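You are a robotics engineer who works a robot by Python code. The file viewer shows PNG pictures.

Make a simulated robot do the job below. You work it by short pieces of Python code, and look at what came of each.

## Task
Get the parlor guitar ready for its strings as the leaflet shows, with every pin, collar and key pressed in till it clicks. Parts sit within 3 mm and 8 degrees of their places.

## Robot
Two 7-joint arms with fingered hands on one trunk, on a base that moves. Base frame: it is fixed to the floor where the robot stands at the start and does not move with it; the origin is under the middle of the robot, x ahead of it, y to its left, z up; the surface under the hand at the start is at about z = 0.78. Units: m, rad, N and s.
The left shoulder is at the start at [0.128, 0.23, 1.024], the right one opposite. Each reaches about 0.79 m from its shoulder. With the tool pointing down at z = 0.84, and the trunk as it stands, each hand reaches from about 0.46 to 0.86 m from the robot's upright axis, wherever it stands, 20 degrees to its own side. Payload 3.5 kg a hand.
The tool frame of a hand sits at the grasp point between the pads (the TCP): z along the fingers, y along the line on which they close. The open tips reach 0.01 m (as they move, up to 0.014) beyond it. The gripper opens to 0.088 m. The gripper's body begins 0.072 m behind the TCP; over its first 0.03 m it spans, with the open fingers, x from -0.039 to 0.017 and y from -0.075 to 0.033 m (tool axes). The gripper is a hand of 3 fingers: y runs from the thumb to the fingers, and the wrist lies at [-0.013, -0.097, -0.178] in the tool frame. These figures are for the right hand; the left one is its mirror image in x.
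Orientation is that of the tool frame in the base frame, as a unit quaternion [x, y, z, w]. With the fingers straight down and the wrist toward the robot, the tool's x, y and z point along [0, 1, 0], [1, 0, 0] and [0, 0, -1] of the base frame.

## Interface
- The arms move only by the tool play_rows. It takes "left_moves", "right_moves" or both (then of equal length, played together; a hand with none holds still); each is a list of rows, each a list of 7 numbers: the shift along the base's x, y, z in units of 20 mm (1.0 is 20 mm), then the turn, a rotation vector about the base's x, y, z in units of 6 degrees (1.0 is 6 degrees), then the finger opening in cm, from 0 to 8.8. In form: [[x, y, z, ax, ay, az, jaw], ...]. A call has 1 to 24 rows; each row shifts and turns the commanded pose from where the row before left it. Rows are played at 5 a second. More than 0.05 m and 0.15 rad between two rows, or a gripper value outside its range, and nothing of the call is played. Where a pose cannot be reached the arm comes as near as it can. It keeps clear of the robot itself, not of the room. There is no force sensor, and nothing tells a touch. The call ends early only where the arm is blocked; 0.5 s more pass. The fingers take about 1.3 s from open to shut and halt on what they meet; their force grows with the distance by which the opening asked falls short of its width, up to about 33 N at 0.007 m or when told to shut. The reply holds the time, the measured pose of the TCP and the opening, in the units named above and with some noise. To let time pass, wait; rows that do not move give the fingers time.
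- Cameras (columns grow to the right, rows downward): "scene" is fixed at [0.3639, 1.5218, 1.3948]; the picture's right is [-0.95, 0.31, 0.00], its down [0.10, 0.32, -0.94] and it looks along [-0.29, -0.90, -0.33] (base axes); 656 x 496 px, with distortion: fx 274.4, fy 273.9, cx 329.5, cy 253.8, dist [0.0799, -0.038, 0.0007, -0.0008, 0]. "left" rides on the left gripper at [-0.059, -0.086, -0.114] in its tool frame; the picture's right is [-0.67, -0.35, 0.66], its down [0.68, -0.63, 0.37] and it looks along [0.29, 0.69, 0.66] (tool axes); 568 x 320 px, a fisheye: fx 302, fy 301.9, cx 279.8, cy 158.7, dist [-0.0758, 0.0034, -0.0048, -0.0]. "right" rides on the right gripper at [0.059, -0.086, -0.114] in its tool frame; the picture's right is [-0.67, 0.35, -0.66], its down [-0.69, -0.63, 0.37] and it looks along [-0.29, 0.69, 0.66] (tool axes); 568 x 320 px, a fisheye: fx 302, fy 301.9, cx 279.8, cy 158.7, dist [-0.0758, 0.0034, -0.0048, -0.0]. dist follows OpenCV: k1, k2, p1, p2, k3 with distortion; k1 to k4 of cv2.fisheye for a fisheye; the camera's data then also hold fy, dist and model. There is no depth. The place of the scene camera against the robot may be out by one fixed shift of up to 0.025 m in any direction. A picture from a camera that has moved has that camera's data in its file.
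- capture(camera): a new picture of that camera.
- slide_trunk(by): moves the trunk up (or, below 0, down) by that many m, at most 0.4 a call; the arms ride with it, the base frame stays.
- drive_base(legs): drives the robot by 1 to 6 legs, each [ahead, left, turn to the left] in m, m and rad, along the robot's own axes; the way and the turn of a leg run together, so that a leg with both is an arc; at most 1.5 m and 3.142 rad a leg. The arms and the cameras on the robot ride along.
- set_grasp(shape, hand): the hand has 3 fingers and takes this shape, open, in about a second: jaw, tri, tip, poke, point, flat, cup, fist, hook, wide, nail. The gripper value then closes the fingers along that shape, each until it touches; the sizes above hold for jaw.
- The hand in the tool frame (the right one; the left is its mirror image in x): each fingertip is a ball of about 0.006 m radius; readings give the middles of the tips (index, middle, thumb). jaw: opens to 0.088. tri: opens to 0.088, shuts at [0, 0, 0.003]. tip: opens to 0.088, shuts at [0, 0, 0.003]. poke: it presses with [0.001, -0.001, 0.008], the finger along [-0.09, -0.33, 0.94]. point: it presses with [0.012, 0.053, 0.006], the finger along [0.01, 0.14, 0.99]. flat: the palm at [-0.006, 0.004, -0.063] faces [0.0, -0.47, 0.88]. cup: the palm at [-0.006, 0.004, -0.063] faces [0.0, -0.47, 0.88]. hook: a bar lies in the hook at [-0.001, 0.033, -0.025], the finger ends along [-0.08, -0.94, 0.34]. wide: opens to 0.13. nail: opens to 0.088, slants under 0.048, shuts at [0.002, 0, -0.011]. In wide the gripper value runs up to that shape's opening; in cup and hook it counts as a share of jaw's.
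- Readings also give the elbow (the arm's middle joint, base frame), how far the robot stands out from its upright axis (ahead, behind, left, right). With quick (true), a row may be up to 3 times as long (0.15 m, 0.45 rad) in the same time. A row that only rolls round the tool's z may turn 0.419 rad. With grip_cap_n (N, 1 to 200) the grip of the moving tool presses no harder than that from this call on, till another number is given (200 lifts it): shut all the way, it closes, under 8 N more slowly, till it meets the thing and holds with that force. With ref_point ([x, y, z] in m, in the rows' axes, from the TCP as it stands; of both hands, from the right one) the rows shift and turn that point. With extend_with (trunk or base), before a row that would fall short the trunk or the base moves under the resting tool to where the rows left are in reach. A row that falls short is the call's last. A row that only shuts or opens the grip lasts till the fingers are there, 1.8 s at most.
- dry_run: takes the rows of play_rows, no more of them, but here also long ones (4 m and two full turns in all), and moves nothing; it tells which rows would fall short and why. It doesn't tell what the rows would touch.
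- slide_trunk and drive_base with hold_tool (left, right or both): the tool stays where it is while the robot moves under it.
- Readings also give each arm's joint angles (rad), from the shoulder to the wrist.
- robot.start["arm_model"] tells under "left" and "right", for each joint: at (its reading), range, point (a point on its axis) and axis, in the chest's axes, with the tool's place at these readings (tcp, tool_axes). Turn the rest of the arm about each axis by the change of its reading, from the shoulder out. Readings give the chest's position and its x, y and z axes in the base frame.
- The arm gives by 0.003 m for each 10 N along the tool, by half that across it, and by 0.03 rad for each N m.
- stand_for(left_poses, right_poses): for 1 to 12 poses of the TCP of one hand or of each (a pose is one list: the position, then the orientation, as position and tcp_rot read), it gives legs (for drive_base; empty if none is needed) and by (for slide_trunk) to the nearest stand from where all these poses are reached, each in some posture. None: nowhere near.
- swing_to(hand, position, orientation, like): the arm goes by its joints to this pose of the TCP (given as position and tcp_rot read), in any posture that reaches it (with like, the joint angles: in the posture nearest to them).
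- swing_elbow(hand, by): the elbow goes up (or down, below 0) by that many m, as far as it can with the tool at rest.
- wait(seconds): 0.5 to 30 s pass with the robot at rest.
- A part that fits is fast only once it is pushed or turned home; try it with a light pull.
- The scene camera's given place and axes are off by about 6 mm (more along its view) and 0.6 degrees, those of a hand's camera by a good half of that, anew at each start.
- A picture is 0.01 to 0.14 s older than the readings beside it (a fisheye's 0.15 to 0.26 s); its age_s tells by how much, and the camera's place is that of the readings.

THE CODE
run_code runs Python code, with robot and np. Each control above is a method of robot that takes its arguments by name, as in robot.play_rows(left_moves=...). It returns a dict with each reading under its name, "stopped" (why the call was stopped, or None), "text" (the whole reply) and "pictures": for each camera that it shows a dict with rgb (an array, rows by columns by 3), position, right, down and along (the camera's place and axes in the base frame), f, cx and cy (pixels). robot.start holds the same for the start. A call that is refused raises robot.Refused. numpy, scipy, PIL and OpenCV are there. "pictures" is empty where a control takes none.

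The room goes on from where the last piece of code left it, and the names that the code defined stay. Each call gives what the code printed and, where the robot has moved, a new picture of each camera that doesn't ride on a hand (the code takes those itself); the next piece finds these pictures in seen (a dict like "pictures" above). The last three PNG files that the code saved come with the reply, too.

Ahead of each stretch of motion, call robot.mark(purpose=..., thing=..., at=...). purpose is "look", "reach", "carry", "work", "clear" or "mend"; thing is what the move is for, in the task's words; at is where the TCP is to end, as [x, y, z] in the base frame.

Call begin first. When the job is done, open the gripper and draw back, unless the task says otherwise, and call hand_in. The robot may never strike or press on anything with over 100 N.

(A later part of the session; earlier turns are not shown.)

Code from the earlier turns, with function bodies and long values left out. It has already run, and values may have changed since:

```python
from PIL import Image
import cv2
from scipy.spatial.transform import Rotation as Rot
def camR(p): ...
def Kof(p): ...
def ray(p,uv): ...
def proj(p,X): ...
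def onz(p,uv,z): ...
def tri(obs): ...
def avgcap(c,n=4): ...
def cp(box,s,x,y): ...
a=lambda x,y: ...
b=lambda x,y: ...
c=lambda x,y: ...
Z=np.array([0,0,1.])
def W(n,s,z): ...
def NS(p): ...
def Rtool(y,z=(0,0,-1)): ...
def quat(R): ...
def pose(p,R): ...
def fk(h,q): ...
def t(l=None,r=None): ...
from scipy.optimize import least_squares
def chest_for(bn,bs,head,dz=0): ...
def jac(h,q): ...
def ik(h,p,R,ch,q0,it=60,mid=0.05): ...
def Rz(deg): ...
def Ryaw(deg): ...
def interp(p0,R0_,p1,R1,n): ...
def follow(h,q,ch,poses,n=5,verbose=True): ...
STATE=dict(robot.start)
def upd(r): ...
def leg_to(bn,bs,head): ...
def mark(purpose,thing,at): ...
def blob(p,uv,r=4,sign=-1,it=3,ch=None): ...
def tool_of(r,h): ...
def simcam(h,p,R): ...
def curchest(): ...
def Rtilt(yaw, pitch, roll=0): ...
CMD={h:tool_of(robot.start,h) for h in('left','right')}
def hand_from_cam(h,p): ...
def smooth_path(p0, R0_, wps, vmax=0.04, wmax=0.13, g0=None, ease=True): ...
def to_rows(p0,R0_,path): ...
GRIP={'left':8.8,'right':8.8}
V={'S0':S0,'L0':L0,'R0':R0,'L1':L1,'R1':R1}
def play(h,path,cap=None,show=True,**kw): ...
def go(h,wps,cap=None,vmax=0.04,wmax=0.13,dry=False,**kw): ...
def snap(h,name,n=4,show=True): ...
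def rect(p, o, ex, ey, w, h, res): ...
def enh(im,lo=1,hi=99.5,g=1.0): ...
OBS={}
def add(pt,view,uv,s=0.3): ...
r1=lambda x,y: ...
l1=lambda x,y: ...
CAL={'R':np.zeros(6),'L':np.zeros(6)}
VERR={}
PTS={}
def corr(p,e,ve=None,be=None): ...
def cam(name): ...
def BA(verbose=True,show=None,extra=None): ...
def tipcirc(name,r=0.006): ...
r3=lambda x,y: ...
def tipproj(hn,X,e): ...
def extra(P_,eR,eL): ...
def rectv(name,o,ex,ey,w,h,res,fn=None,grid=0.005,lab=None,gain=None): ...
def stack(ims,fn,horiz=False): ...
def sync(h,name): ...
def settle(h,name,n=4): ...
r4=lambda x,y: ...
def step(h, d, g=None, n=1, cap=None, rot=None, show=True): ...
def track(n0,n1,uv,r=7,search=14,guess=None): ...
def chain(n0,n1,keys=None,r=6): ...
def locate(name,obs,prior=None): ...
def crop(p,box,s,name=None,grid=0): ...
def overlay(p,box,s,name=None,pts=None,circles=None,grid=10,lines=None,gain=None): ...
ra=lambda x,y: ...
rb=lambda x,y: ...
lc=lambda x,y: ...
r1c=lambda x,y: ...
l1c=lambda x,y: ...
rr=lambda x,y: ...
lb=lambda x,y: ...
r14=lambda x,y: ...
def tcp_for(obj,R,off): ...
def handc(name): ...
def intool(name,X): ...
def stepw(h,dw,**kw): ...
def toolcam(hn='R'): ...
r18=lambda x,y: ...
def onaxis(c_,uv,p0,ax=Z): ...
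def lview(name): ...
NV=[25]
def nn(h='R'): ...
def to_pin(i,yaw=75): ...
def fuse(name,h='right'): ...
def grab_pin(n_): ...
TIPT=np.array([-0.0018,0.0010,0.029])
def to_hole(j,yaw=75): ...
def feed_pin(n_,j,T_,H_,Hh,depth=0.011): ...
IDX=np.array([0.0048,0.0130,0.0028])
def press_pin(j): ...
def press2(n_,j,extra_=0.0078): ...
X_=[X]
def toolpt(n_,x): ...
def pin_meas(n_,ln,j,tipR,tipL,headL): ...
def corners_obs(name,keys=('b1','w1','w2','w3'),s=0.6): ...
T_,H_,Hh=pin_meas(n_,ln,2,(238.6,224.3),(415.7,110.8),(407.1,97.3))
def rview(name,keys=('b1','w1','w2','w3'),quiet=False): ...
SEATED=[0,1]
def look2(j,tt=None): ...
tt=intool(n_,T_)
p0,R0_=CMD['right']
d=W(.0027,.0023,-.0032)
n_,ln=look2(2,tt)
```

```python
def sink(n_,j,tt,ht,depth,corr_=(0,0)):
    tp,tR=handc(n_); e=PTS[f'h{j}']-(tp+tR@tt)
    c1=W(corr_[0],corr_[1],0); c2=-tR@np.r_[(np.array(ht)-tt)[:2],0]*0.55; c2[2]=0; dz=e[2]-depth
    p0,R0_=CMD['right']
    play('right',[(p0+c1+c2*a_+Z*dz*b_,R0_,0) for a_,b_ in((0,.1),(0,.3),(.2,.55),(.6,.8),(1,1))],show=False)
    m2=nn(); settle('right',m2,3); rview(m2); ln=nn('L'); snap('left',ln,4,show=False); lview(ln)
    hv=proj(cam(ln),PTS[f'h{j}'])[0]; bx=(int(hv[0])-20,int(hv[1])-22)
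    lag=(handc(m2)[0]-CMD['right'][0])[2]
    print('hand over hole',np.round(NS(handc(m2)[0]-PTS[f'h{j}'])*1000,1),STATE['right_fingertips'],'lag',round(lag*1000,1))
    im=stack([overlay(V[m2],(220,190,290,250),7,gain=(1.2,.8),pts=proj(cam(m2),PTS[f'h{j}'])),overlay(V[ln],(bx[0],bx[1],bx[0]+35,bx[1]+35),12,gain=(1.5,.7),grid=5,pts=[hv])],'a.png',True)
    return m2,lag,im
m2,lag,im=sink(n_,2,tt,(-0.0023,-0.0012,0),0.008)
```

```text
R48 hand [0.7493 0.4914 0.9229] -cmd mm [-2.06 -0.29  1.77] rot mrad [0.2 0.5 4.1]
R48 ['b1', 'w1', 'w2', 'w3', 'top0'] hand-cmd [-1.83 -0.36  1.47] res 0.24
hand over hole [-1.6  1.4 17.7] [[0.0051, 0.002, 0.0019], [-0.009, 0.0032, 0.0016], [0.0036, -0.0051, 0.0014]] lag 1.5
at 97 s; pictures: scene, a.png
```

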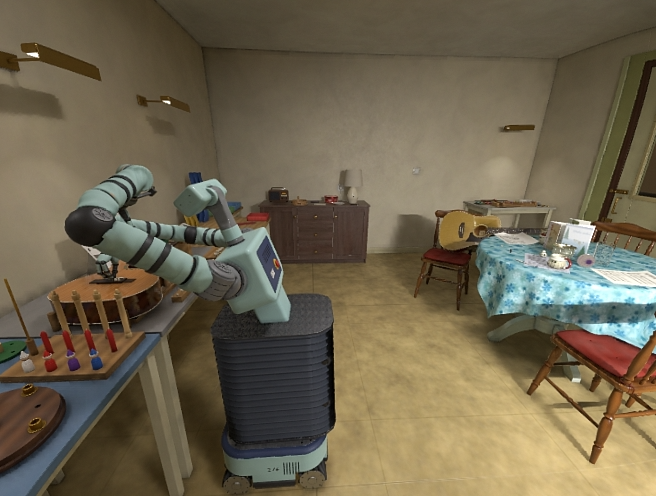

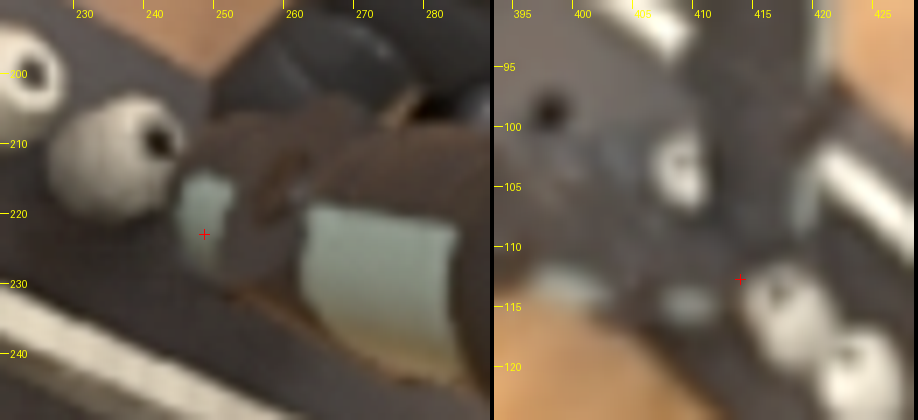

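```python
h_,e=onaxis(cam(f'L{NV[0]}'),(409.2,103.1),PTS['h2']); print(h_,NS(e))
assert h_<0.0255
def press_pin(j):
    hole=PTS[f'h{j}']
    mark('work','pin',hole+Z*0.018)
    step('right',(0,0,0),g=1.4,n=1,show=False)
    p0,R0_=CMD['right']; off=W(-0.0020,-0.0005,0.0007)
    tgt=hole-R0_@np.r_[IDX[:2],0]-off
    up=np.r_[p0[:2],hole[2]+0.033]
    play('right',[(p0+Z*0.007,R0_,1.4),(up+np.r_[(tgt-up)[:2]*.1,0],R0_,1.4),(up+np.r_[(tgt-up)[:2]*.7,0.001],R0_,1.4),(np.r_[tgt[:2],hole[2]+0.032],R0_,1.4)],show=False)
    n_=nn(); settle('right',n_,3); rview(n_); ln=nn('L'); snap('left',ln,4,show=False); lview(ln)
    hv=proj(cam(ln),hole)[0]; bx=(int(hv[0])-20,int(hv[1])-22)
    im1=stack([overlay(V[n_],(225,165,295,235),6,gain=(1.2,.8),pts=proj(cam(n_),[hole+Z*0.0185,hole])),overlay(V[ln],(bx[0],bx[1],bx[0]+35,bx[1]+35),12,gain=(1.5,.7),grid=5,pts=proj(cam(ln),[hole+Z*0.0185,hole]))],None,True)
    return n_,im1
n_,im1=press_pin(2); im1.save('a.png')
```

```text
0.023341181031935124 [-0.0004 -0.0014  0.    ]
R50 hand [0.7519 0.476  0.9379] -cmd mm [-2.49 -0.68  0.99] rot mrad [-0.9  1.9  5. ]
R50 ['b1', 'w1', 'w2', 'w3', 'top0', 'top1'] hand-cmd [-1.82 -0.27  1.41] res 0.29
at 100 s; pictures: scene, a.png
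```

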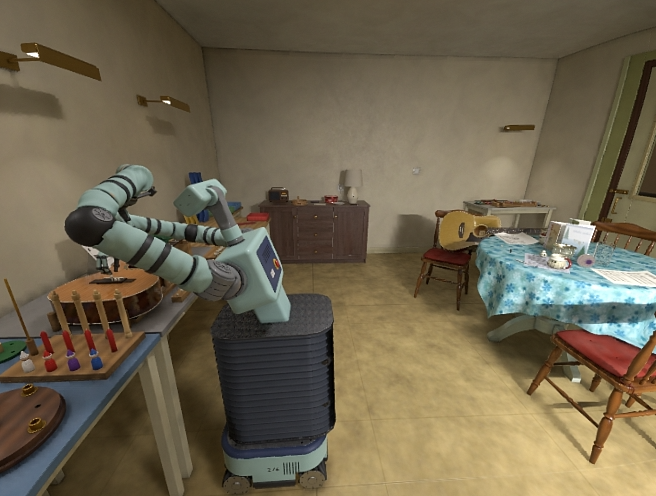

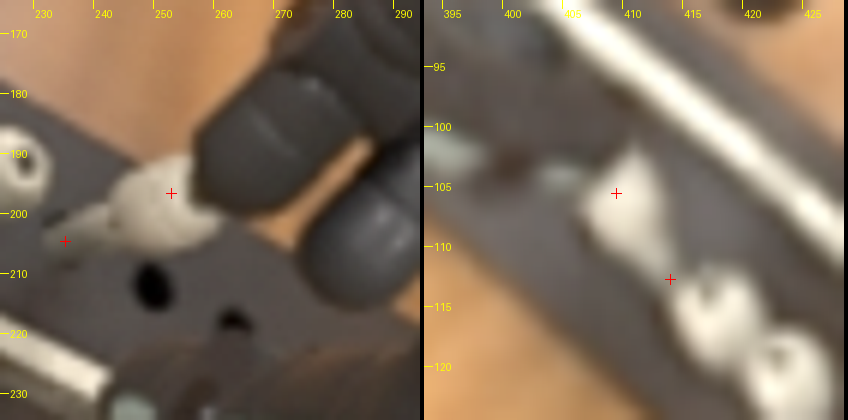

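```python
def press2(n_,j,extra_=0.0080):
    hole=PTS[f'h{j}']; tp,tR=handc(n_); p0,R0_=CMD['right']
    d=hole+W(.0006,.0003,0)-(tp+tR@IDX); print('index off',np.round(NS(d)*1000,1)); d[2]=hole[2]+0.0182-extra_-tp[2]
    play('right',[(p0+np.r_[d[:2]*a_,d[2]*b_],R0_,1.4) for a_,b_ in((1,.14),(1,.32),(1,.5),(1,.68),(1,.86),(1,1))],show=False)
    m_=nn(); settle('right',m_,3); rview(m_); print('hand over hole',np.round(NS(handc(m_)[0]-hole)*1000,1),STATE['right_fingertips'])
    return m_,overlay(V[m_],(225,165,295,235),6,gain=(1.2,.8))
m_,im=press2(n_,2); im.save('a.png')
```

```text
index off [  0.5   0.1 -30.6]
R52 hand [0.7506 0.4778 0.9212] -cmd mm [-4.31  1.09  7.47] rot mrad [ 9.5 -1.4  4.5]
R52 ['b1', 'w1', 'w2', 'w3', 'top0'] hand-cmd [-2.16  1.5   8.31] res 0.3
hand over hole [  1.6 -11.7  17.1] [[0.0042, 0.0106, 0.0036], [-0.0092, 0.0135, 0.0024], [0.0, -0.0142, 0.0022]]
at 102 s; pictures: scene, a.png
```

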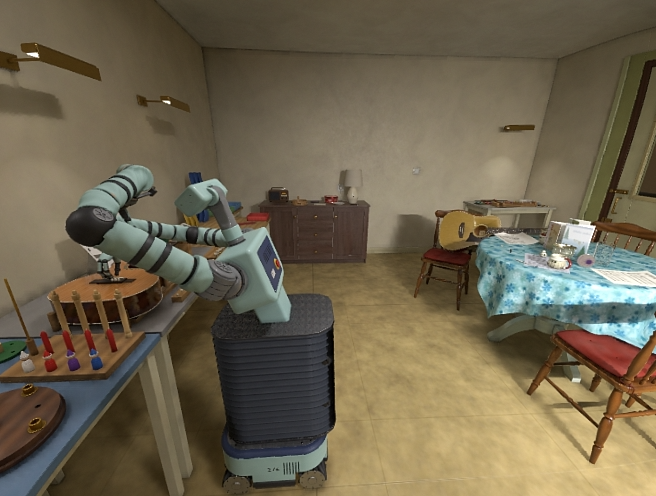

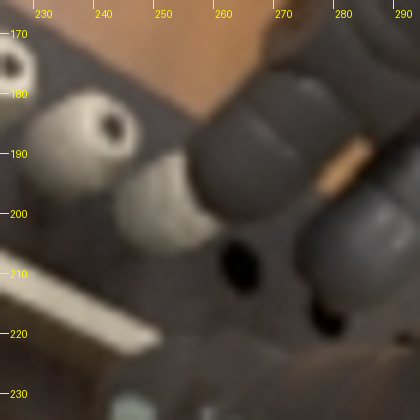

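```python
SEATED=[0,1,2]; PTS['top2']=PTS['h2']+Z*0.0099
PINOFF=np.array([-0.0014,0.0,0.0])
def grab_pin(n_,cap=5):
    fuse(n_); u=blob(V[n_],proj(cam(n_),X_[0])[0],3.6,it=1); u=blob(V[n_],u,2.8)
    cur=intool(n_,onz(cam(n_),u,0.8174)[0]); d=handc(n_)[1]@(cur-PINOFF); print('pin in tool',np.round(cur*1000,1),'move',np.round(NS(d)*1000,1))
    assert np.linalg.norm(d[:2])<0.005
    p0,R0_=CMD['right']
    play('right',[(p0+np.r_[d[:2]*.8,d[2]*.3],R0_,1.7),(p0+np.r_[d[:2],d[2]*.7],R0_,1.7),(p0+d,R0_,1.7)],show=False)
    step('right',(0,0,0),g=0,n=1,cap=cap)
def to_hole(j,yaw=75):
    Rp=Ryaw(yaw); p0,R0_=CMD['right']
    pt=tcp_for(PTS[f'h{j}'],Rp,TIPT+[0,0,0.007])-W(-0.0019,-0.0004,0.001)
    mark('carry','pin',pt-Z*0.02)
    pre=[(p0+Z*z_,R0_,0) for z_ in(.004,.011,.02,.032)]
    path=pre+smooth_path(p0+Z*.032,R0_,[(np.r_[p0[:2],0.95]+W(.015,.012,0),R0_,0),(pt+Z*0.018+W(-.02,-.015,0),Rp,0),(pt,Rp,0)],vmax=0.038,g0=0)
    play('right',path)
    return look2(j,TIPT)
n_,X,ln=to_pin(0,yaw=60); im0=Image.open('a.png').copy(); X_=[X]; grab_pin(n_)
n_,ln=to_hole(3); stack([im0,Image.open('a.png').copy()],'a.png')
```

```text
t 105.6 rows 13 pos [0.5461 0.2456 0.8283] open 0.0212 q [0.93, 2.119, -0.827, 2.347, 2.473, -0.646, -0.616] elb [0.28 0.03 1.13]
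R53 hand [0.546  0.2455 0.8301] -cmd mm [-1.72 -0.83  1.03] rot mrad [ 2.3 -4.5 -0.3]
dot [253.8 217. ] pred [253.8 216.7] in tool [-0.6454  1.0992 12.7326]
pin in tool [-0.4  0.7 12.1] move [ -0.5   1.1 -12.1]
t 108.6 rows 1 pos [0.5447 0.2461 0.8165] open 0.0 q [0.902, 2.094, -0.834, 2.351, 2.416, -0.613, -0.607] elb [0.28 0.03 1.13]
t 112.6 rows 17 pos [0.7605 0.4897 0.9383] open 0.0 q [1.716, 0.775, -0.78, 1.36, 2.173, -1.674, 0.122] elb [0.56 0.21 1.01]
R55 hand [0.7607 0.4905 0.9393] -cmd mm [-2.02  0.65 -0.13] rot mrad [-0.  -2.   4.5]
R55 ['b1', 'w1', 'w2', 'w3', 'top0', 'top1', 'top2'] hand-cmd [-1.64  0.4   0.44] res 0.46
hand over hole [-1.7  0.3 35.4] [[0.0045, 0.0013, 0.003], [-0.0093, 0.0056, 0.0041], [-0.0002, -0.0073, 0.0021]] pred tip-hole [0.32 0.8  6.44]
at 113 s; pictures: scene, a.png
```

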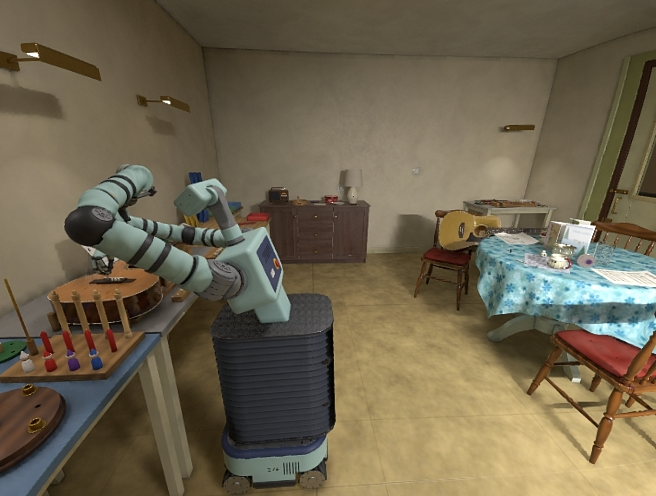

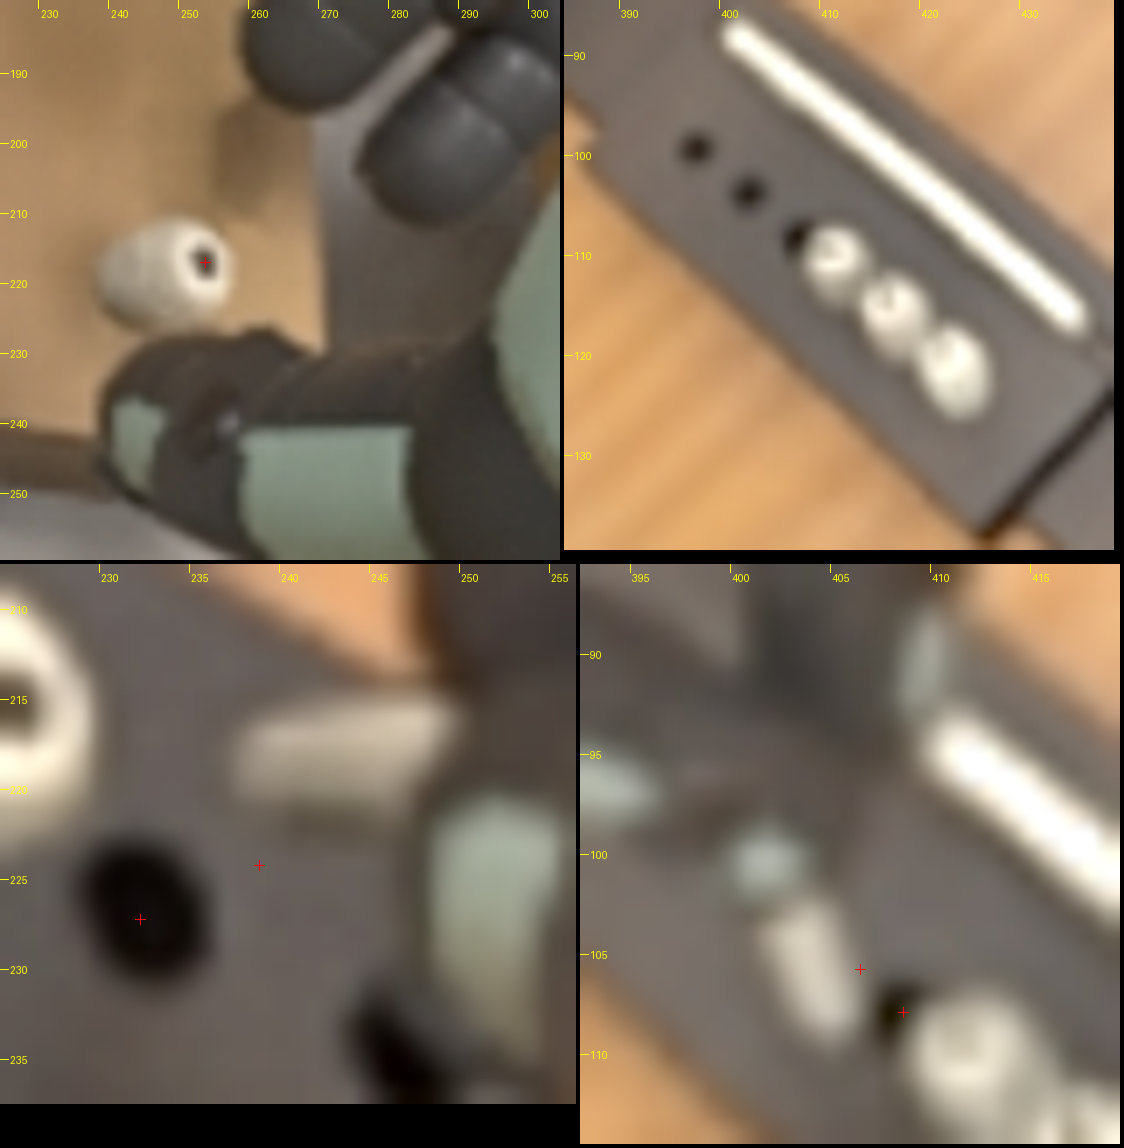

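```python
X,e=tri([(cam(n_),(240.0,218.9)),(cam(ln),(405.2,108.7))]); tt=intool(n_,X); print(tt*1000,e,NS(X-PTS['h3'])*1000)
X2,e2=tri([(cam(n_),(248.0,218.0)),(cam(ln),(403.2,103.0))]); print(intool(n_,X2)*1000,e2)
add('top2',n_,blob(V[n_],proj(cam(n_),PTS['top2'])[0],3.2),.2); add('h3',n_,blob(V[n_],proj(cam(n_),PTS['h3'])[0],5.2),.15); corners_obs(n_)
add('top1',n_,blob(V[n_],proj(cam(n_),PTS['top1'])[0],3.2),.2)
print(OBS['h3'][n_],proj(cam(n_),PTS['h3']),OBS['top2'],proj(cam(n_),PTS['top2']))
stack([overlay(V[n_],(230,190,300,245),9,gain=(1.8,.7)),overlay(V[ln],(388,80,418,115),15,gain=(2,.7),grid=5)],'a.png',True)
```

```text
[-0.8293  4.9584 30.5301] [array([-0.9, -0. ]), array([-0.3, -0.2])] [0.3949 4.8788 4.911 ]
[-1.0406  2.6004 19.4103] [array([0.4, 0. ]), array([0.2, 0.1])]
(232.49193548387095, 226.85038932146824, 0.15) [[232.3103 227.245 ]] {'R55': (225.36993678295482, 215.33481620229455, 0.2)} [[225.5266 215.4417]]
at 113 s; pictures: a.png
```

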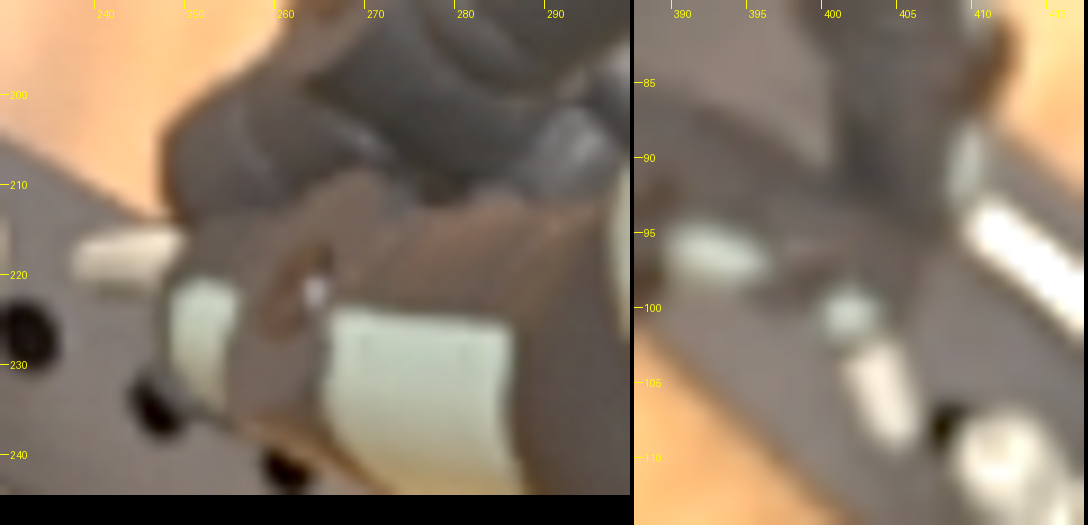

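```python
def align_rot(a_,b_,frac=1):
    a_=a_/np.linalg.norm(a_); b_=b_/np.linalg.norm(b_); ax=np.cross(a_,b_); s_=np.linalg.norm(ax)
    return np.eye(3) if s_<1e-9 else Rot.from_rotvec(ax/s_*np.arctan2(s_,a_@b_)*frac).as_matrix()
def move_point(h,n_,tt,target,dR=np.eye(3),n=3,g=None,lat=None):
    # bring tool point tt (as measured in view n_) to target, turning by dR about it
    tp,tR=handc(n_); p0,R0_=CMD[h]; cur=tp+tR@tt; d=target-cur; rv=Rot.from_matrix(dR).as_rotvec(); g=GRIP[h] if g is None else g
    path=[]
    for k in range(1,n+1):
        f=k/n; fl=min(1,f*1.4) if lat is None else lat[k-1]; Rk=Rot.from_rotvec(rv*fl).as_matrix()
        path.append((p0+np.r_[d[:2]*fl,d[2]*f]+tR@tt-Rk@tR@tt,Rk@R0_,g))
    return play(h,path,show=False)
tt=np.array([-0.0006,0.0048,0.0303]); ht=np.array([-0.0022,-0.0008,0.0])
dR=align_rot(handc(n_)[1]@(tt-ht),-Z,0.85)
move_point('right',n_,tt,PTS['h3']+Z*0.002,dR,n=4)
n_,ln=look2(3,tt)
```

```text
R57 hand [0.7608 0.49   0.9371] -cmd mm [-1.74 -0.01  0.53] rot mrad [3.7 3.8 5.5]
R57 ['b1', 'w1', 'w2', 'w3', 'top0', 'top1', 'top2'] hand-cmd [-1.17  0.32  0.47] res 0.69
hand over hole [-1.5  0.4 32.7] [[0.0045, 0.0013, 0.003], [-0.0093, 0.0056, 0.0041], [-0.0002, -0.0073, 0.0021]] pred tip-hole [0.29 0.04 2.02]
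at 115 s; pictures: scene, a.png
```

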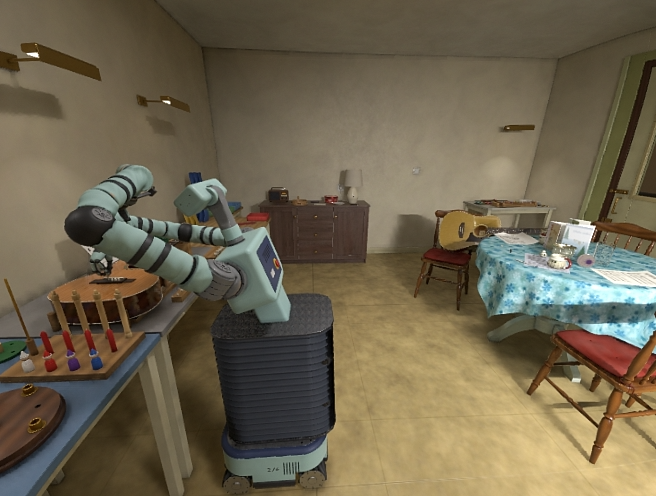

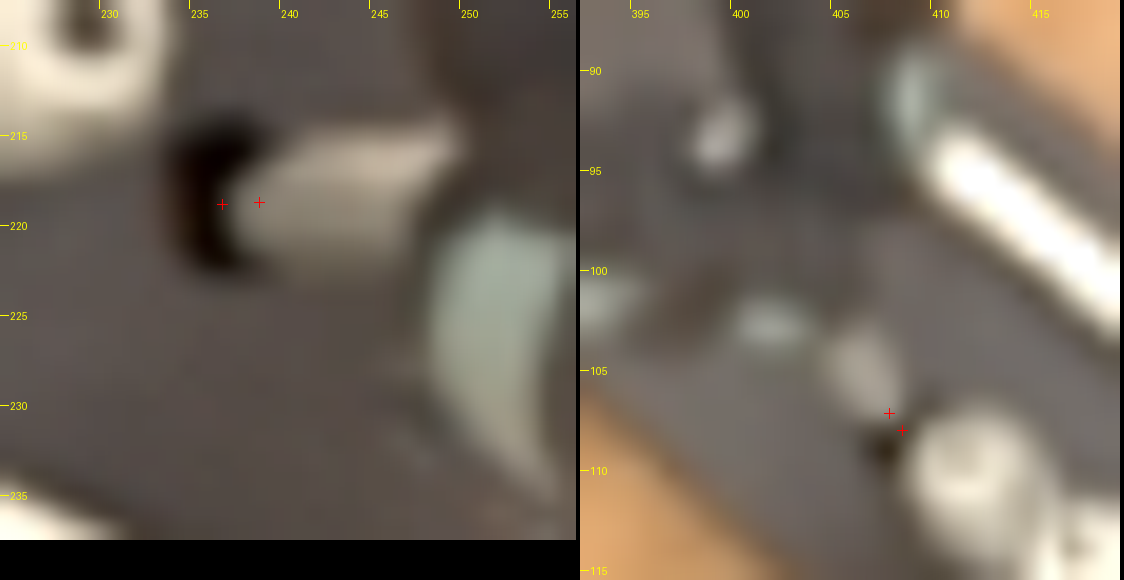

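```python
X,e=tri([(cam(n_),(239.9,219.2)),(cam(ln),(407.5,106.6))]); tt=intool(n_,X); off=NS(X-PTS['h3']); print(tt*1000,e,off*1000)
assert np.linalg.norm(off[:2])<0.0015
m2,lag,im=sink(n_,3,tt,tt,0.0105,corr_=(-off[0]*.85,-off[1]*.85))
```

```text
[-1.1922  4.751  29.6815] [array([0.3, 0. ]), array([0.1, 0.1])] [ 0.8561 -0.0553  2.6631]
R59 hand [0.7594 0.4896 0.924 ] -cmd mm [-2.38 -0.44  0.62] rot mrad [3.4 3.3 4.6]
R59 ['b1', 'w1', 'w2', 'w3', 'top0', 'top1'] hand-cmd [-1.63  0.21  0.32] res 0.51
hand over hole [-2.6  0.3 19.3] [[0.0045, 0.0013, 0.003], [-0.0093, 0.0056, 0.0041], [-0.0003, -0.0063, 0.0021]] lag 0.3
at 116 s; pictures: scene, a.png
```

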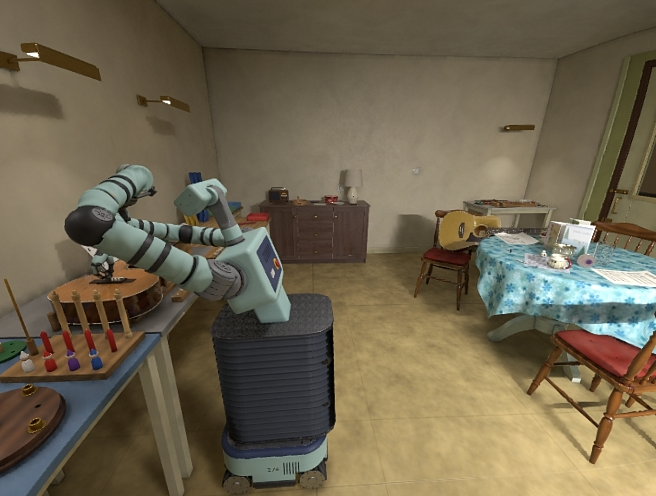

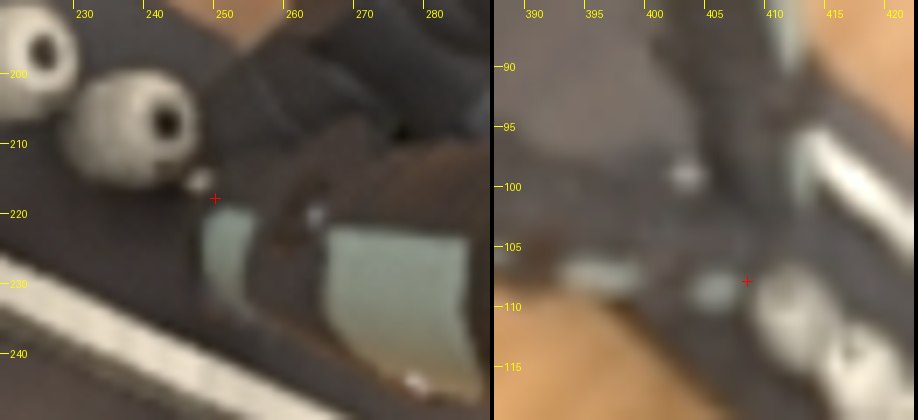

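```python
def press_pin(j):
    hole=PTS[f'h{j}']
    mark('work','pin',hole+Z*0.018)
    step('right',(0,0,0),g=1.4,n=1,show=False)
    p0,R0_=CMD['right']; off=W(-0.0020,-0.0005,0.0007); R1_=Ryaw(75)
    Rf=lambda f:Rot.from_rotvec(Rot.from_matrix(R1_@R0_.T).as_rotvec()*f).as_matrix()@R0_
    tgt=hole-R1_@np.r_[IDX[:2],0]-off
    up=np.r_[p0[:2],hole[2]+0.033]
    play('right',[(p0+Z*0.007,R0_,1.4),(up+np.r_[(tgt-up)[:2]*.1,0],Rf(.2),1.4),(up+np.r_[(tgt-up)[:2]*.7,0.001],Rf(.65),1.4),(np.r_[tgt[:2],hole[2]+0.032],R1_,1.4)],show=False)
    n_=nn(); settle('right',n_,3); rview(n_); ln=nn('L'); snap('left',ln,4,show=False); lview(ln)
    hv=proj(cam(ln),hole)[0]; bx=(int(hv[0])-20,int(hv[1])-22)
    im1=stack([overlay(V[n_],(225,165,295,235),6,gain=(1.2,.8),pts=proj(cam(n_),[hole+Z*0.0185,hole])),overlay(V[ln],(bx[0],bx[1],bx[0]+35,bx[1]+35),12,gain=(1.5,.7),grid=5,pts=proj(cam(ln),[hole+Z*0.0185,hole]))],None,True)
    return n_,im1
n_,im1=press_pin(3); im1.save('a.png')
```

```text
R61 hand [0.7646 0.4773 0.9366] -cmd mm [-1.51  0.61  0.19] rot mrad [-6.9  0.6  2.4]
R61 ['b1', 'w1', 'w2', 'w3', 'top0', 'top1', 'top2'] hand-cmd [-1.52 -0.14  0.75] res 0.35
at 120 s; pictures: scene, a.png
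```

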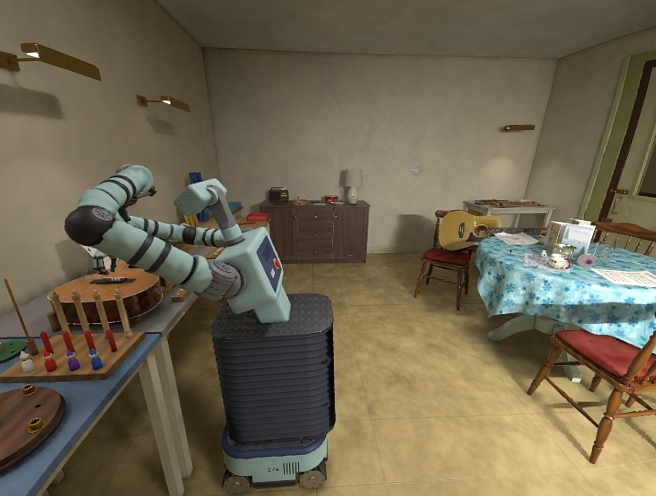

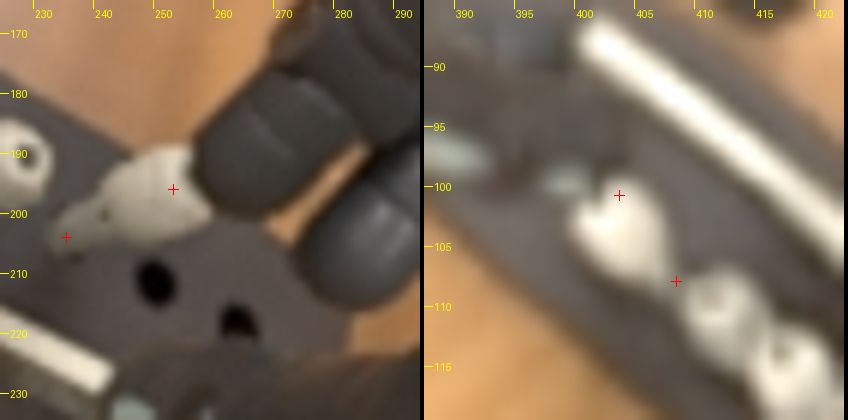

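```python
m_,im=press2(n_,3)
assert NS(handc(m_)[0]-PTS['h3'])[2]<0.019
SEATED=[0,1,2,3]; PTS['top3']=PTS['h3']+Z*0.0101
GP=0.06
def grab_pin(n_,cap=6):
    fuse(n_); u=blob(V[n_],proj(cam(n_),X_[0])[0],3.6,it=1); u=blob(V[n_],u,2.8)
    cur=intool(n_,onz(cam(n_),u,0.8174)[0]); d=handc(n_)[1]@(cur-PINOFF); print('pin in tool',np.round(cur*1000,1),'move',np.round(NS(d)*1000,1))
    assert np.linalg.norm(d[:2])<0.005
    p0,R0_=CMD['right']
    play('right',[(p0+np.r_[d[:2]*.8,d[2]*.3],R0_,1.6),(p0+np.r_[d[:2],d[2]*.7],R0_,1.6),(p0+d,R0_,1.6)],show=False)
    step('right',(0,0,0),g=GP,n=1,cap=cap)
def to_hole(j,yaw=75):
    Rp=Ryaw(yaw); p0,R0_=CMD['right']; g=GRIP['right']
    pt=tcp_for(PTS[f'h{j}'],Rp,TIPT+[0,0,0.007])-W(-0.0019,-0.0004,0.001)
    mark('carry','pin',pt-Z*0.02)
    pre=[(p0+Z*z_,R0_,g) for z_ in(.004,.011,.02,.032)]
    path=pre+smooth_path(p0+Z*.032,R0_,[(np.r_[p0[:2],0.95]+W(.012,.0,0),R0_,g),(pt+Z*0.018+W(-.02,-.008,0),Rp,g),(pt,Rp,g)],vmax=0.038,g0=g)
    play('right',path)
    return look2(j,TIPT)
def sink(n_,j,tt,ht,depth,corr_=(0,0)):
    tp,tR=handc(n_); e=PTS[f'h{j}']-(tp+tR@tt); g=GRIP['right']
    c1=W(corr_[0],corr_[1],0); c2=-tR@np.r_[(np.array(ht)-tt)[:2],0]*0.55; c2[2]=0; dz=e[2]-depth
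    p0,R0_=CMD['right']
    play('right',[(p0+c1+c2*a_+Z*dz*b_,R0_,g) for a_,b_ in((0,.1),(0,.3),(.2,.55),(.6,.8),(1,1))],show=False)
    m2=nn(); settle('right',m2,3); rview(m2); ln=nn('L'); snap('left',ln,4,show=False); lview(ln)
    hv=proj(cam(ln),PTS[f'h{j}'])[0]; bx=(int(hv[0])-20,int(hv[1])-22)
    lag=(handc(m2)[0]-CMD['right'][0])[2]
    print('hand over hole',np.round(NS(handc(m2)[0]-PTS[f'h{j}'])*1000,1),STATE['right_fingertips'],'lag',round(lag*1000,1))
    im=stack([overlay(V[m2],(220,190,290,250),7,gain=(1.2,.8),pts=proj(cam(m2),PTS[f'h{j}'])),overlay(V[ln],(bx[0],bx[1],bx[0]+35,bx[1]+35),12,gain=(1.5,.7),grid=5,pts=[hv])],'a.png',True)
    return m2,lag,im
PINOFF=np.array([-0.0018,0.0,0.0])
n_,X,ln=to_pin(4,yaw=80); im0=Image.open('a.png').copy(); X_=[X]; grab_pin(n_)
m3=nn(); settle('right',m3,3); print(STATE['right_fingertips'],STATE['right_opening'])
stack([im,im0,overlay(V[m3],(225,180,305,260),6,gain=(1.5,.7))],'a.png')
```

```text
index off [  0.2  -0.  -29.9]
R63 hand [0.7631 0.4754 0.9214] -cmd mm [-3.11 -1.25  7.57] rot mrad [12.3 -2.1  4.2]
R63 ['b1', 'w1', 'w2', 'w3', 'top0', 'top1'] hand-cmd [-2.53  0.57  8.19] res 0.3
hand over hole [  0.9 -12.8  17.6] [[0.0055, 0.0102, 0.003], [-0.0093, 0.0133, 0.0027], [0.0003, -0.0134, 0.0016]]
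t 124.5 rows 10 pos [0.5455 0.4061 0.8277] open 0.0236 q [1.065, 1.274, -0.581, 2.375, 1.995, -1.347, 0.241] elb [0.43 0.05 0.95]
R64 hand [0.5453 0.4067 0.8297] -cmd mm [-1.99  0.63  0.56] rot mrad [-2.3  2.4  2. ]
dot [256.7 219. ] pred [255.4 219.6] in tool [-2.5478  1.0459 12.2473]
pin in tool [-2.3  0.7 11.8] move [  0.6   0.6 -11.8]
t 128.2 rows 1 pos [0.5468 0.4058 0.8175] open 0.0 q [1.04, 1.258, -0.593, 2.374, 1.955, -1.337, 0.232] elb [0.43 0.05 0.95]
R66 hand [0.5455 0.4063 0.8177] -cmd mm [-2.4  -0.41  0.39] rot mrad [-2.5  1.4  0.6]
[[0.0042, 0.0042, 0.0028], [-0.0084, 0.0047, 0.0036], [0.0007, -0.0073, 0.0017]] 0.0006
at 129 s; pictures: scene, a.png
```

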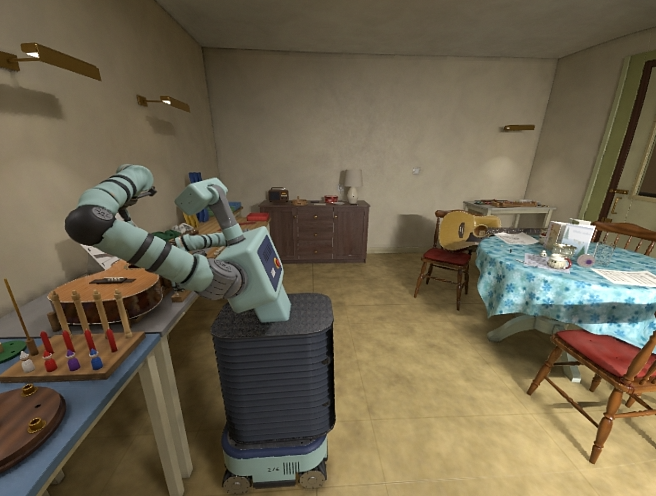

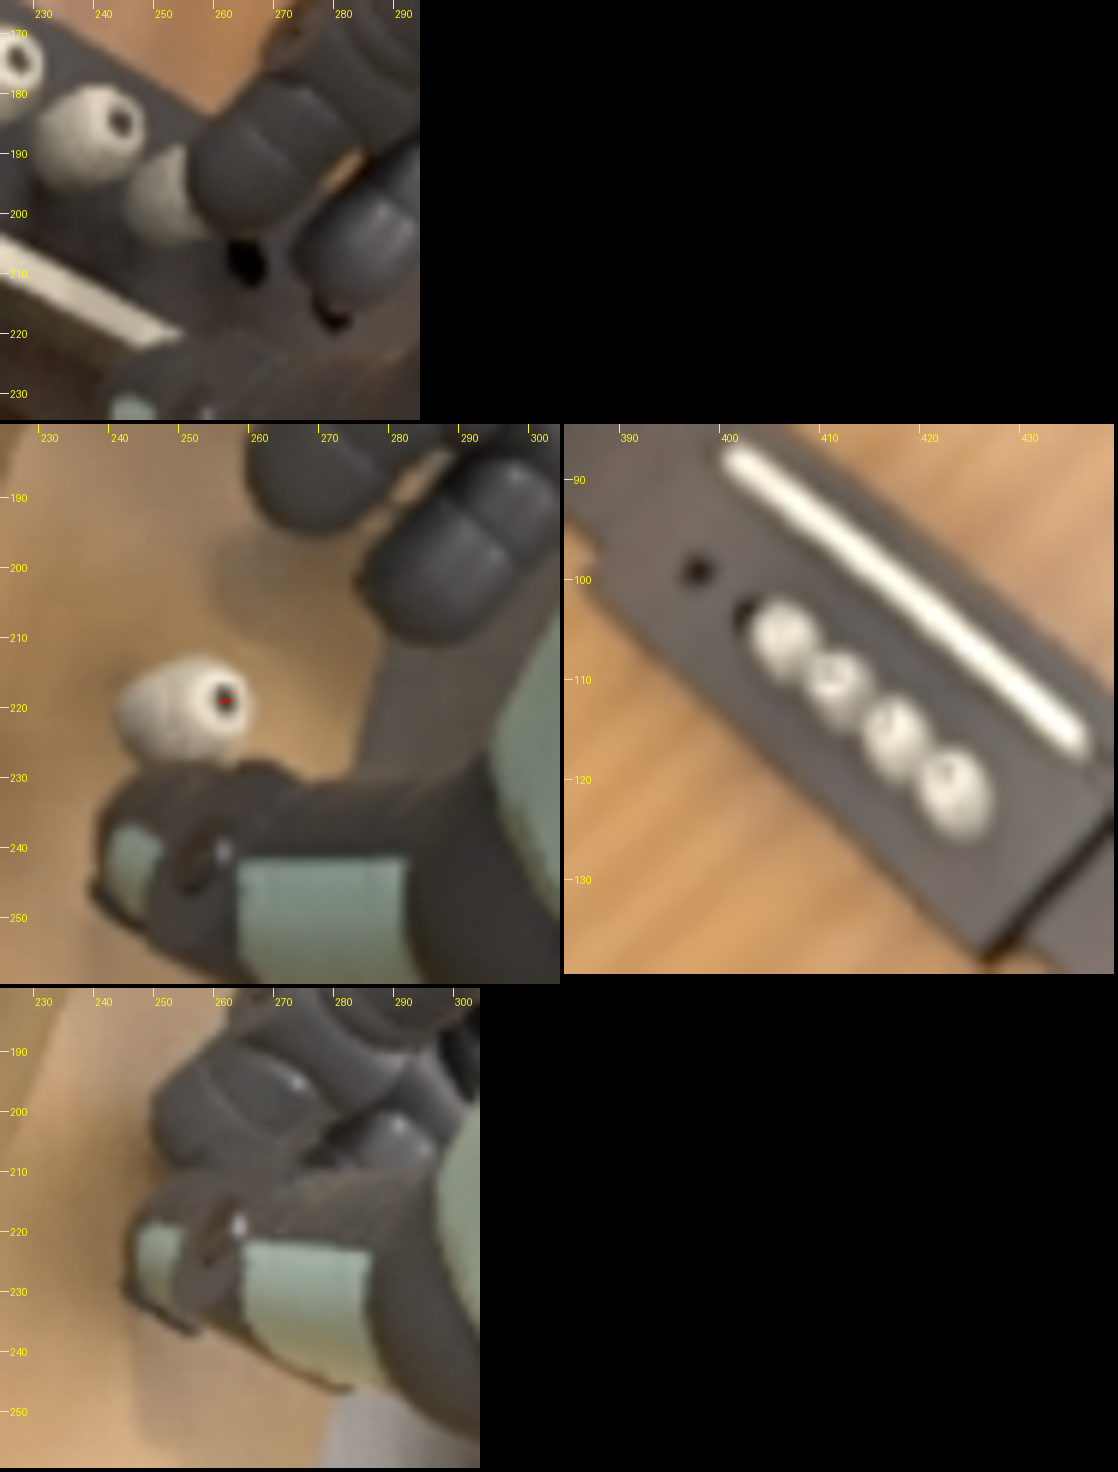

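```python
def lift_pin():
    p0,R0_=CMD['right']; g=GRIP['right']; mark('carry','pin',W(.775,.49,.925))
    play('right',[(p0+Z*z_,R0_,g) for z_ in(.004,.011,.02,.032)],show=False)
    m3=nn(); settle('right',m3,3); print(STATE['right_fingertips'],STATE['right_opening'])
    overlay(V[m3],(215,190,285,250),9,'a.png',gain=(1.2,.8),pts=proj(toolcam(),TIPT))
def to_hole(j,yaw=75,tt=TIPT):
    Rp=Ryaw(yaw); p0,R0_=CMD['right']; g=GRIP['right']
    pt=tcp_for(PTS[f'h{j}'],Rp,np.array(tt)+[0,0,0.007])-W(-0.0019,-0.0004,0.001)
    mark('carry','pin',pt-Z*0.02)
    go('right',[(np.r_[p0[:2],0.95]+W(.008,.0,0),R0_,g),(pt+Z*0.018+W(-.02,-.008,0),Rp,g),(pt,Rp,g)],vmax=0.038)
    return look2(j,tt)
lift_pin()
```

```text
R67 hand [0.5448 0.4062 0.8494] -cmd mm [-3.11 -0.52  0.1 ] rot mrad [-3.4  4.5  1.4]
[[0.0054, 0.0048, 0.0024], [-0.0103, 0.0053, 0.0039], [0.0007, -0.0073, 0.0017]] 0.0003
at 131 s; pictures: scene, a.png
```

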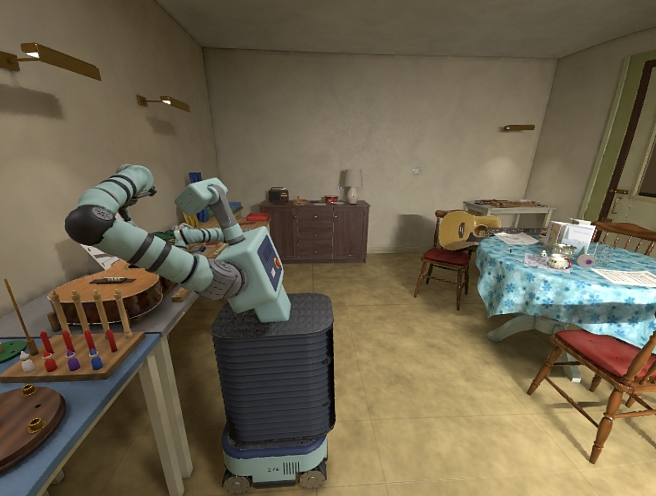

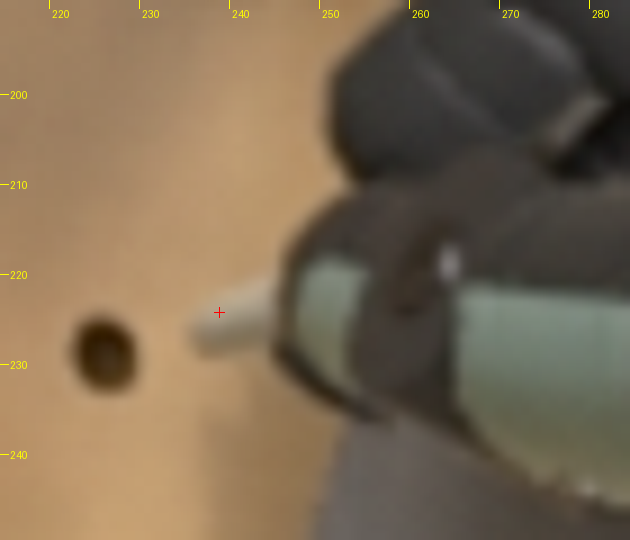

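```python
tt=onz(toolcam(),(238.0,226.0),0.0295)[0]; print(tt)
n_,ln=to_hole(4,tt=tt)
```

```text
[-0.0021 -0.      0.0295]
t 133.6 rows 11 pos [0.7733 0.4922 0.9398] open 0.0011 q [1.726, 0.742, -0.78, 1.283, 2.169, -1.684, 0.08] elb [0.56 0.22 1.01]
R68 hand [0.7715 0.4891 0.9405] -cmd mm [-2.5  -1.91  0.23] rot mrad [-3.5 -1.1  5.7]
R68 ['b1', 'w1', 'w2', 'w3', 'top0', 'top1', 'top2', 'top3'] hand-cmd [-1.35  0.34  0.59] res 0.5
hand over hole [-1.4  1.3 36.1] [[0.0059, 0.0048, 0.0029], [-0.0103, 0.0053, 0.0039], [0.0013, -0.0061, 0.0021]] pred tip-hole [0.58 0.66 6.59]
at 134 s; pictures: scene, a.png
```

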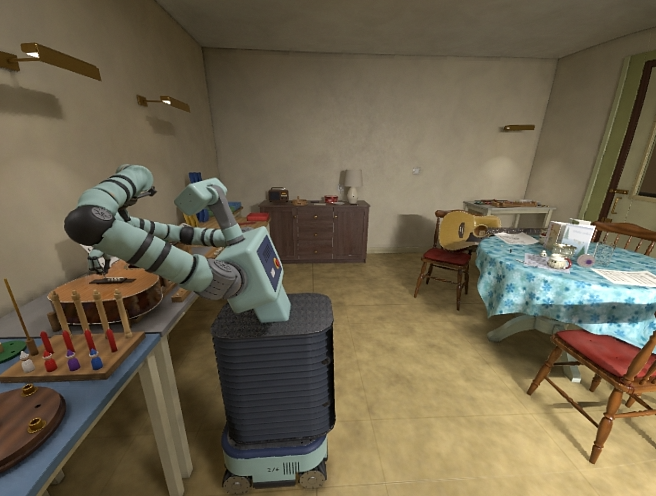

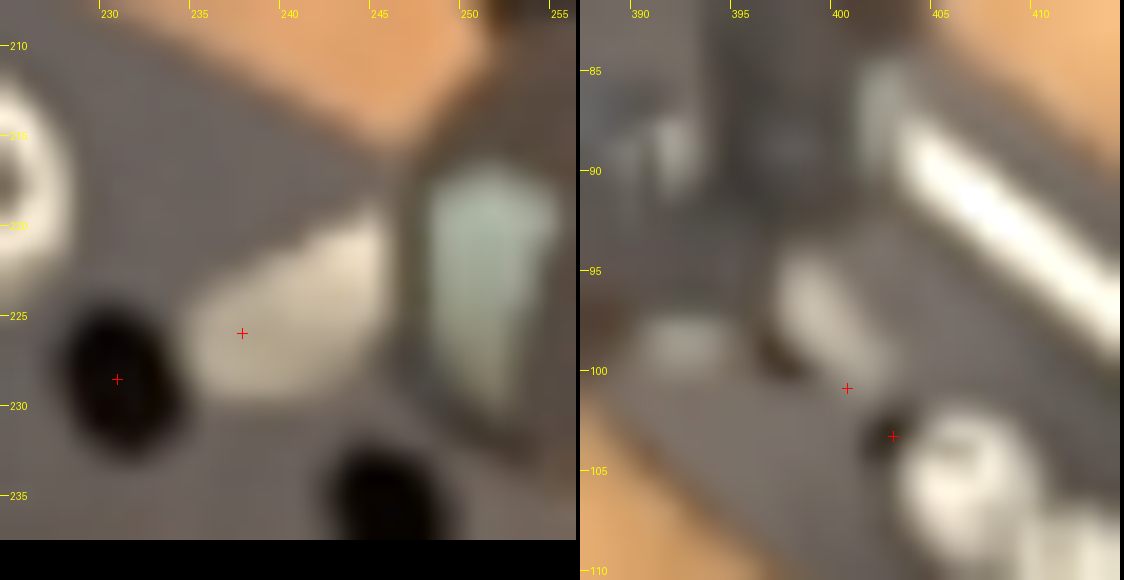

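```python
X,e=tri([(cam(n_),(237.2,226.8)),(cam(ln),(402.2,100.0))]); tt=intool(n_,X); print(tt*1000,e,NS(X-PTS['h4'])*1000)
move_point('right',n_,tt,PTS['h4']+Z*0.0018,n=2)
n_,ln=look2(4,tt)
```

```text
[-0.7692 -2.2412 27.4385] [array([-0.4,  0. ]), array([-0.2, -0.1])] [-1.2295 -1.1371  8.6583]
R70 hand [0.7739 0.4924 0.9343] -cmd mm [-1.33  0.21  0.9 ] rot mrad [-4.8 -1.2  4.8]
R70 ['b1', 'w1', 'w2', 'w3', 'top0', 'top1', 'top2'] hand-cmd [-1.54  0.58  0.52] res 1.11
hand over hole [-0.4  2.7 29.2] [[0.0059, 0.0048, 0.0029], [-0.0103, 0.0053, 0.0039], [0.0013, -0.0061, 0.0021]] pred tip-hole [-0.19  0.19  1.73]
at 135 s; pictures: scene, a.png
```

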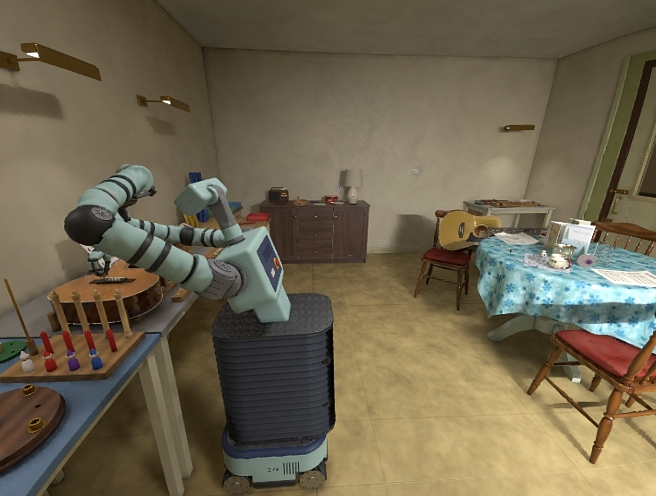

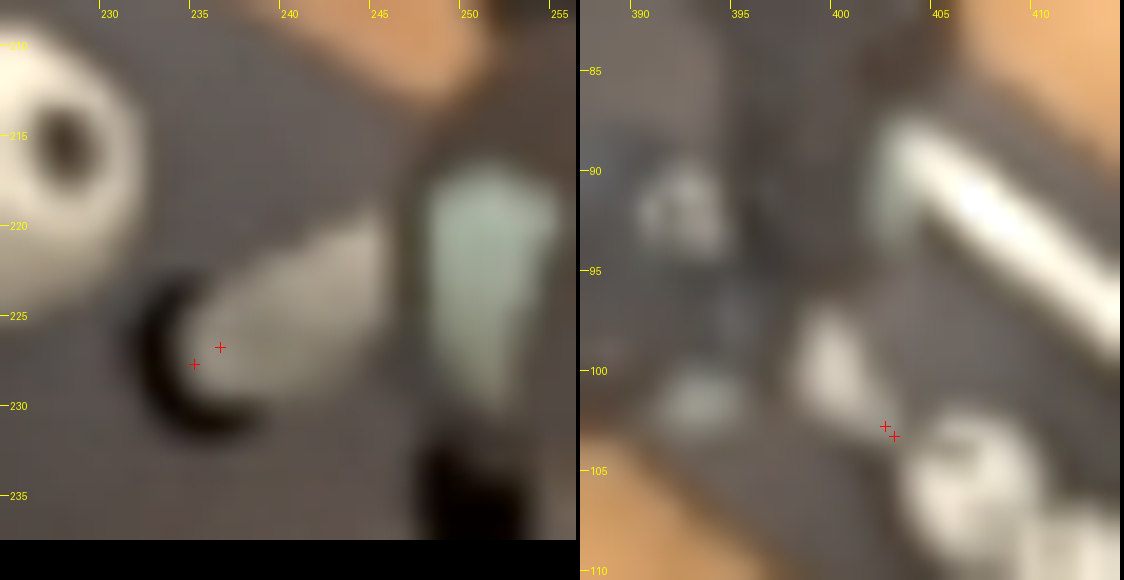

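```python
m2,lag,im=sink(n_,4,tt,(-0.0023,0.0008,0),0.0095)
if lag<0.0022:
    n_,im1=press_pin(4); stack([im,im1],'a.png')
```

```text
R72 hand [0.7721 0.4921 0.9229] -cmd mm [-1.93  1.33  0.74] rot mrad [-3.4  0.   5.8]
R72 ['b1', 'w1', 'w2', 'w3', 'top0', 'top1', 'top2'] hand-cmd [-1.46  0.66  0.78] res 0.47
hand over hole [-1.6  1.4 18.2] [[0.0059, 0.0048, 0.0029], [-0.0103, 0.0043, 0.0027], [0.0013, -0.0061, 0.0021]] lag 0.8
R74 hand [0.7743 0.4777 0.9362] -cmd mm [-3.02  0.91 -0.56] rot mrad [-3.2  0.3  6.1]
R74 ['b1', 'w1', 'w2', 'w3', 'top0', 'top1', 'top2', 'top3'] hand-cmd [-1.9   0.57  0.99] res 0.66
at 140 s; pictures: scene, a.png
```

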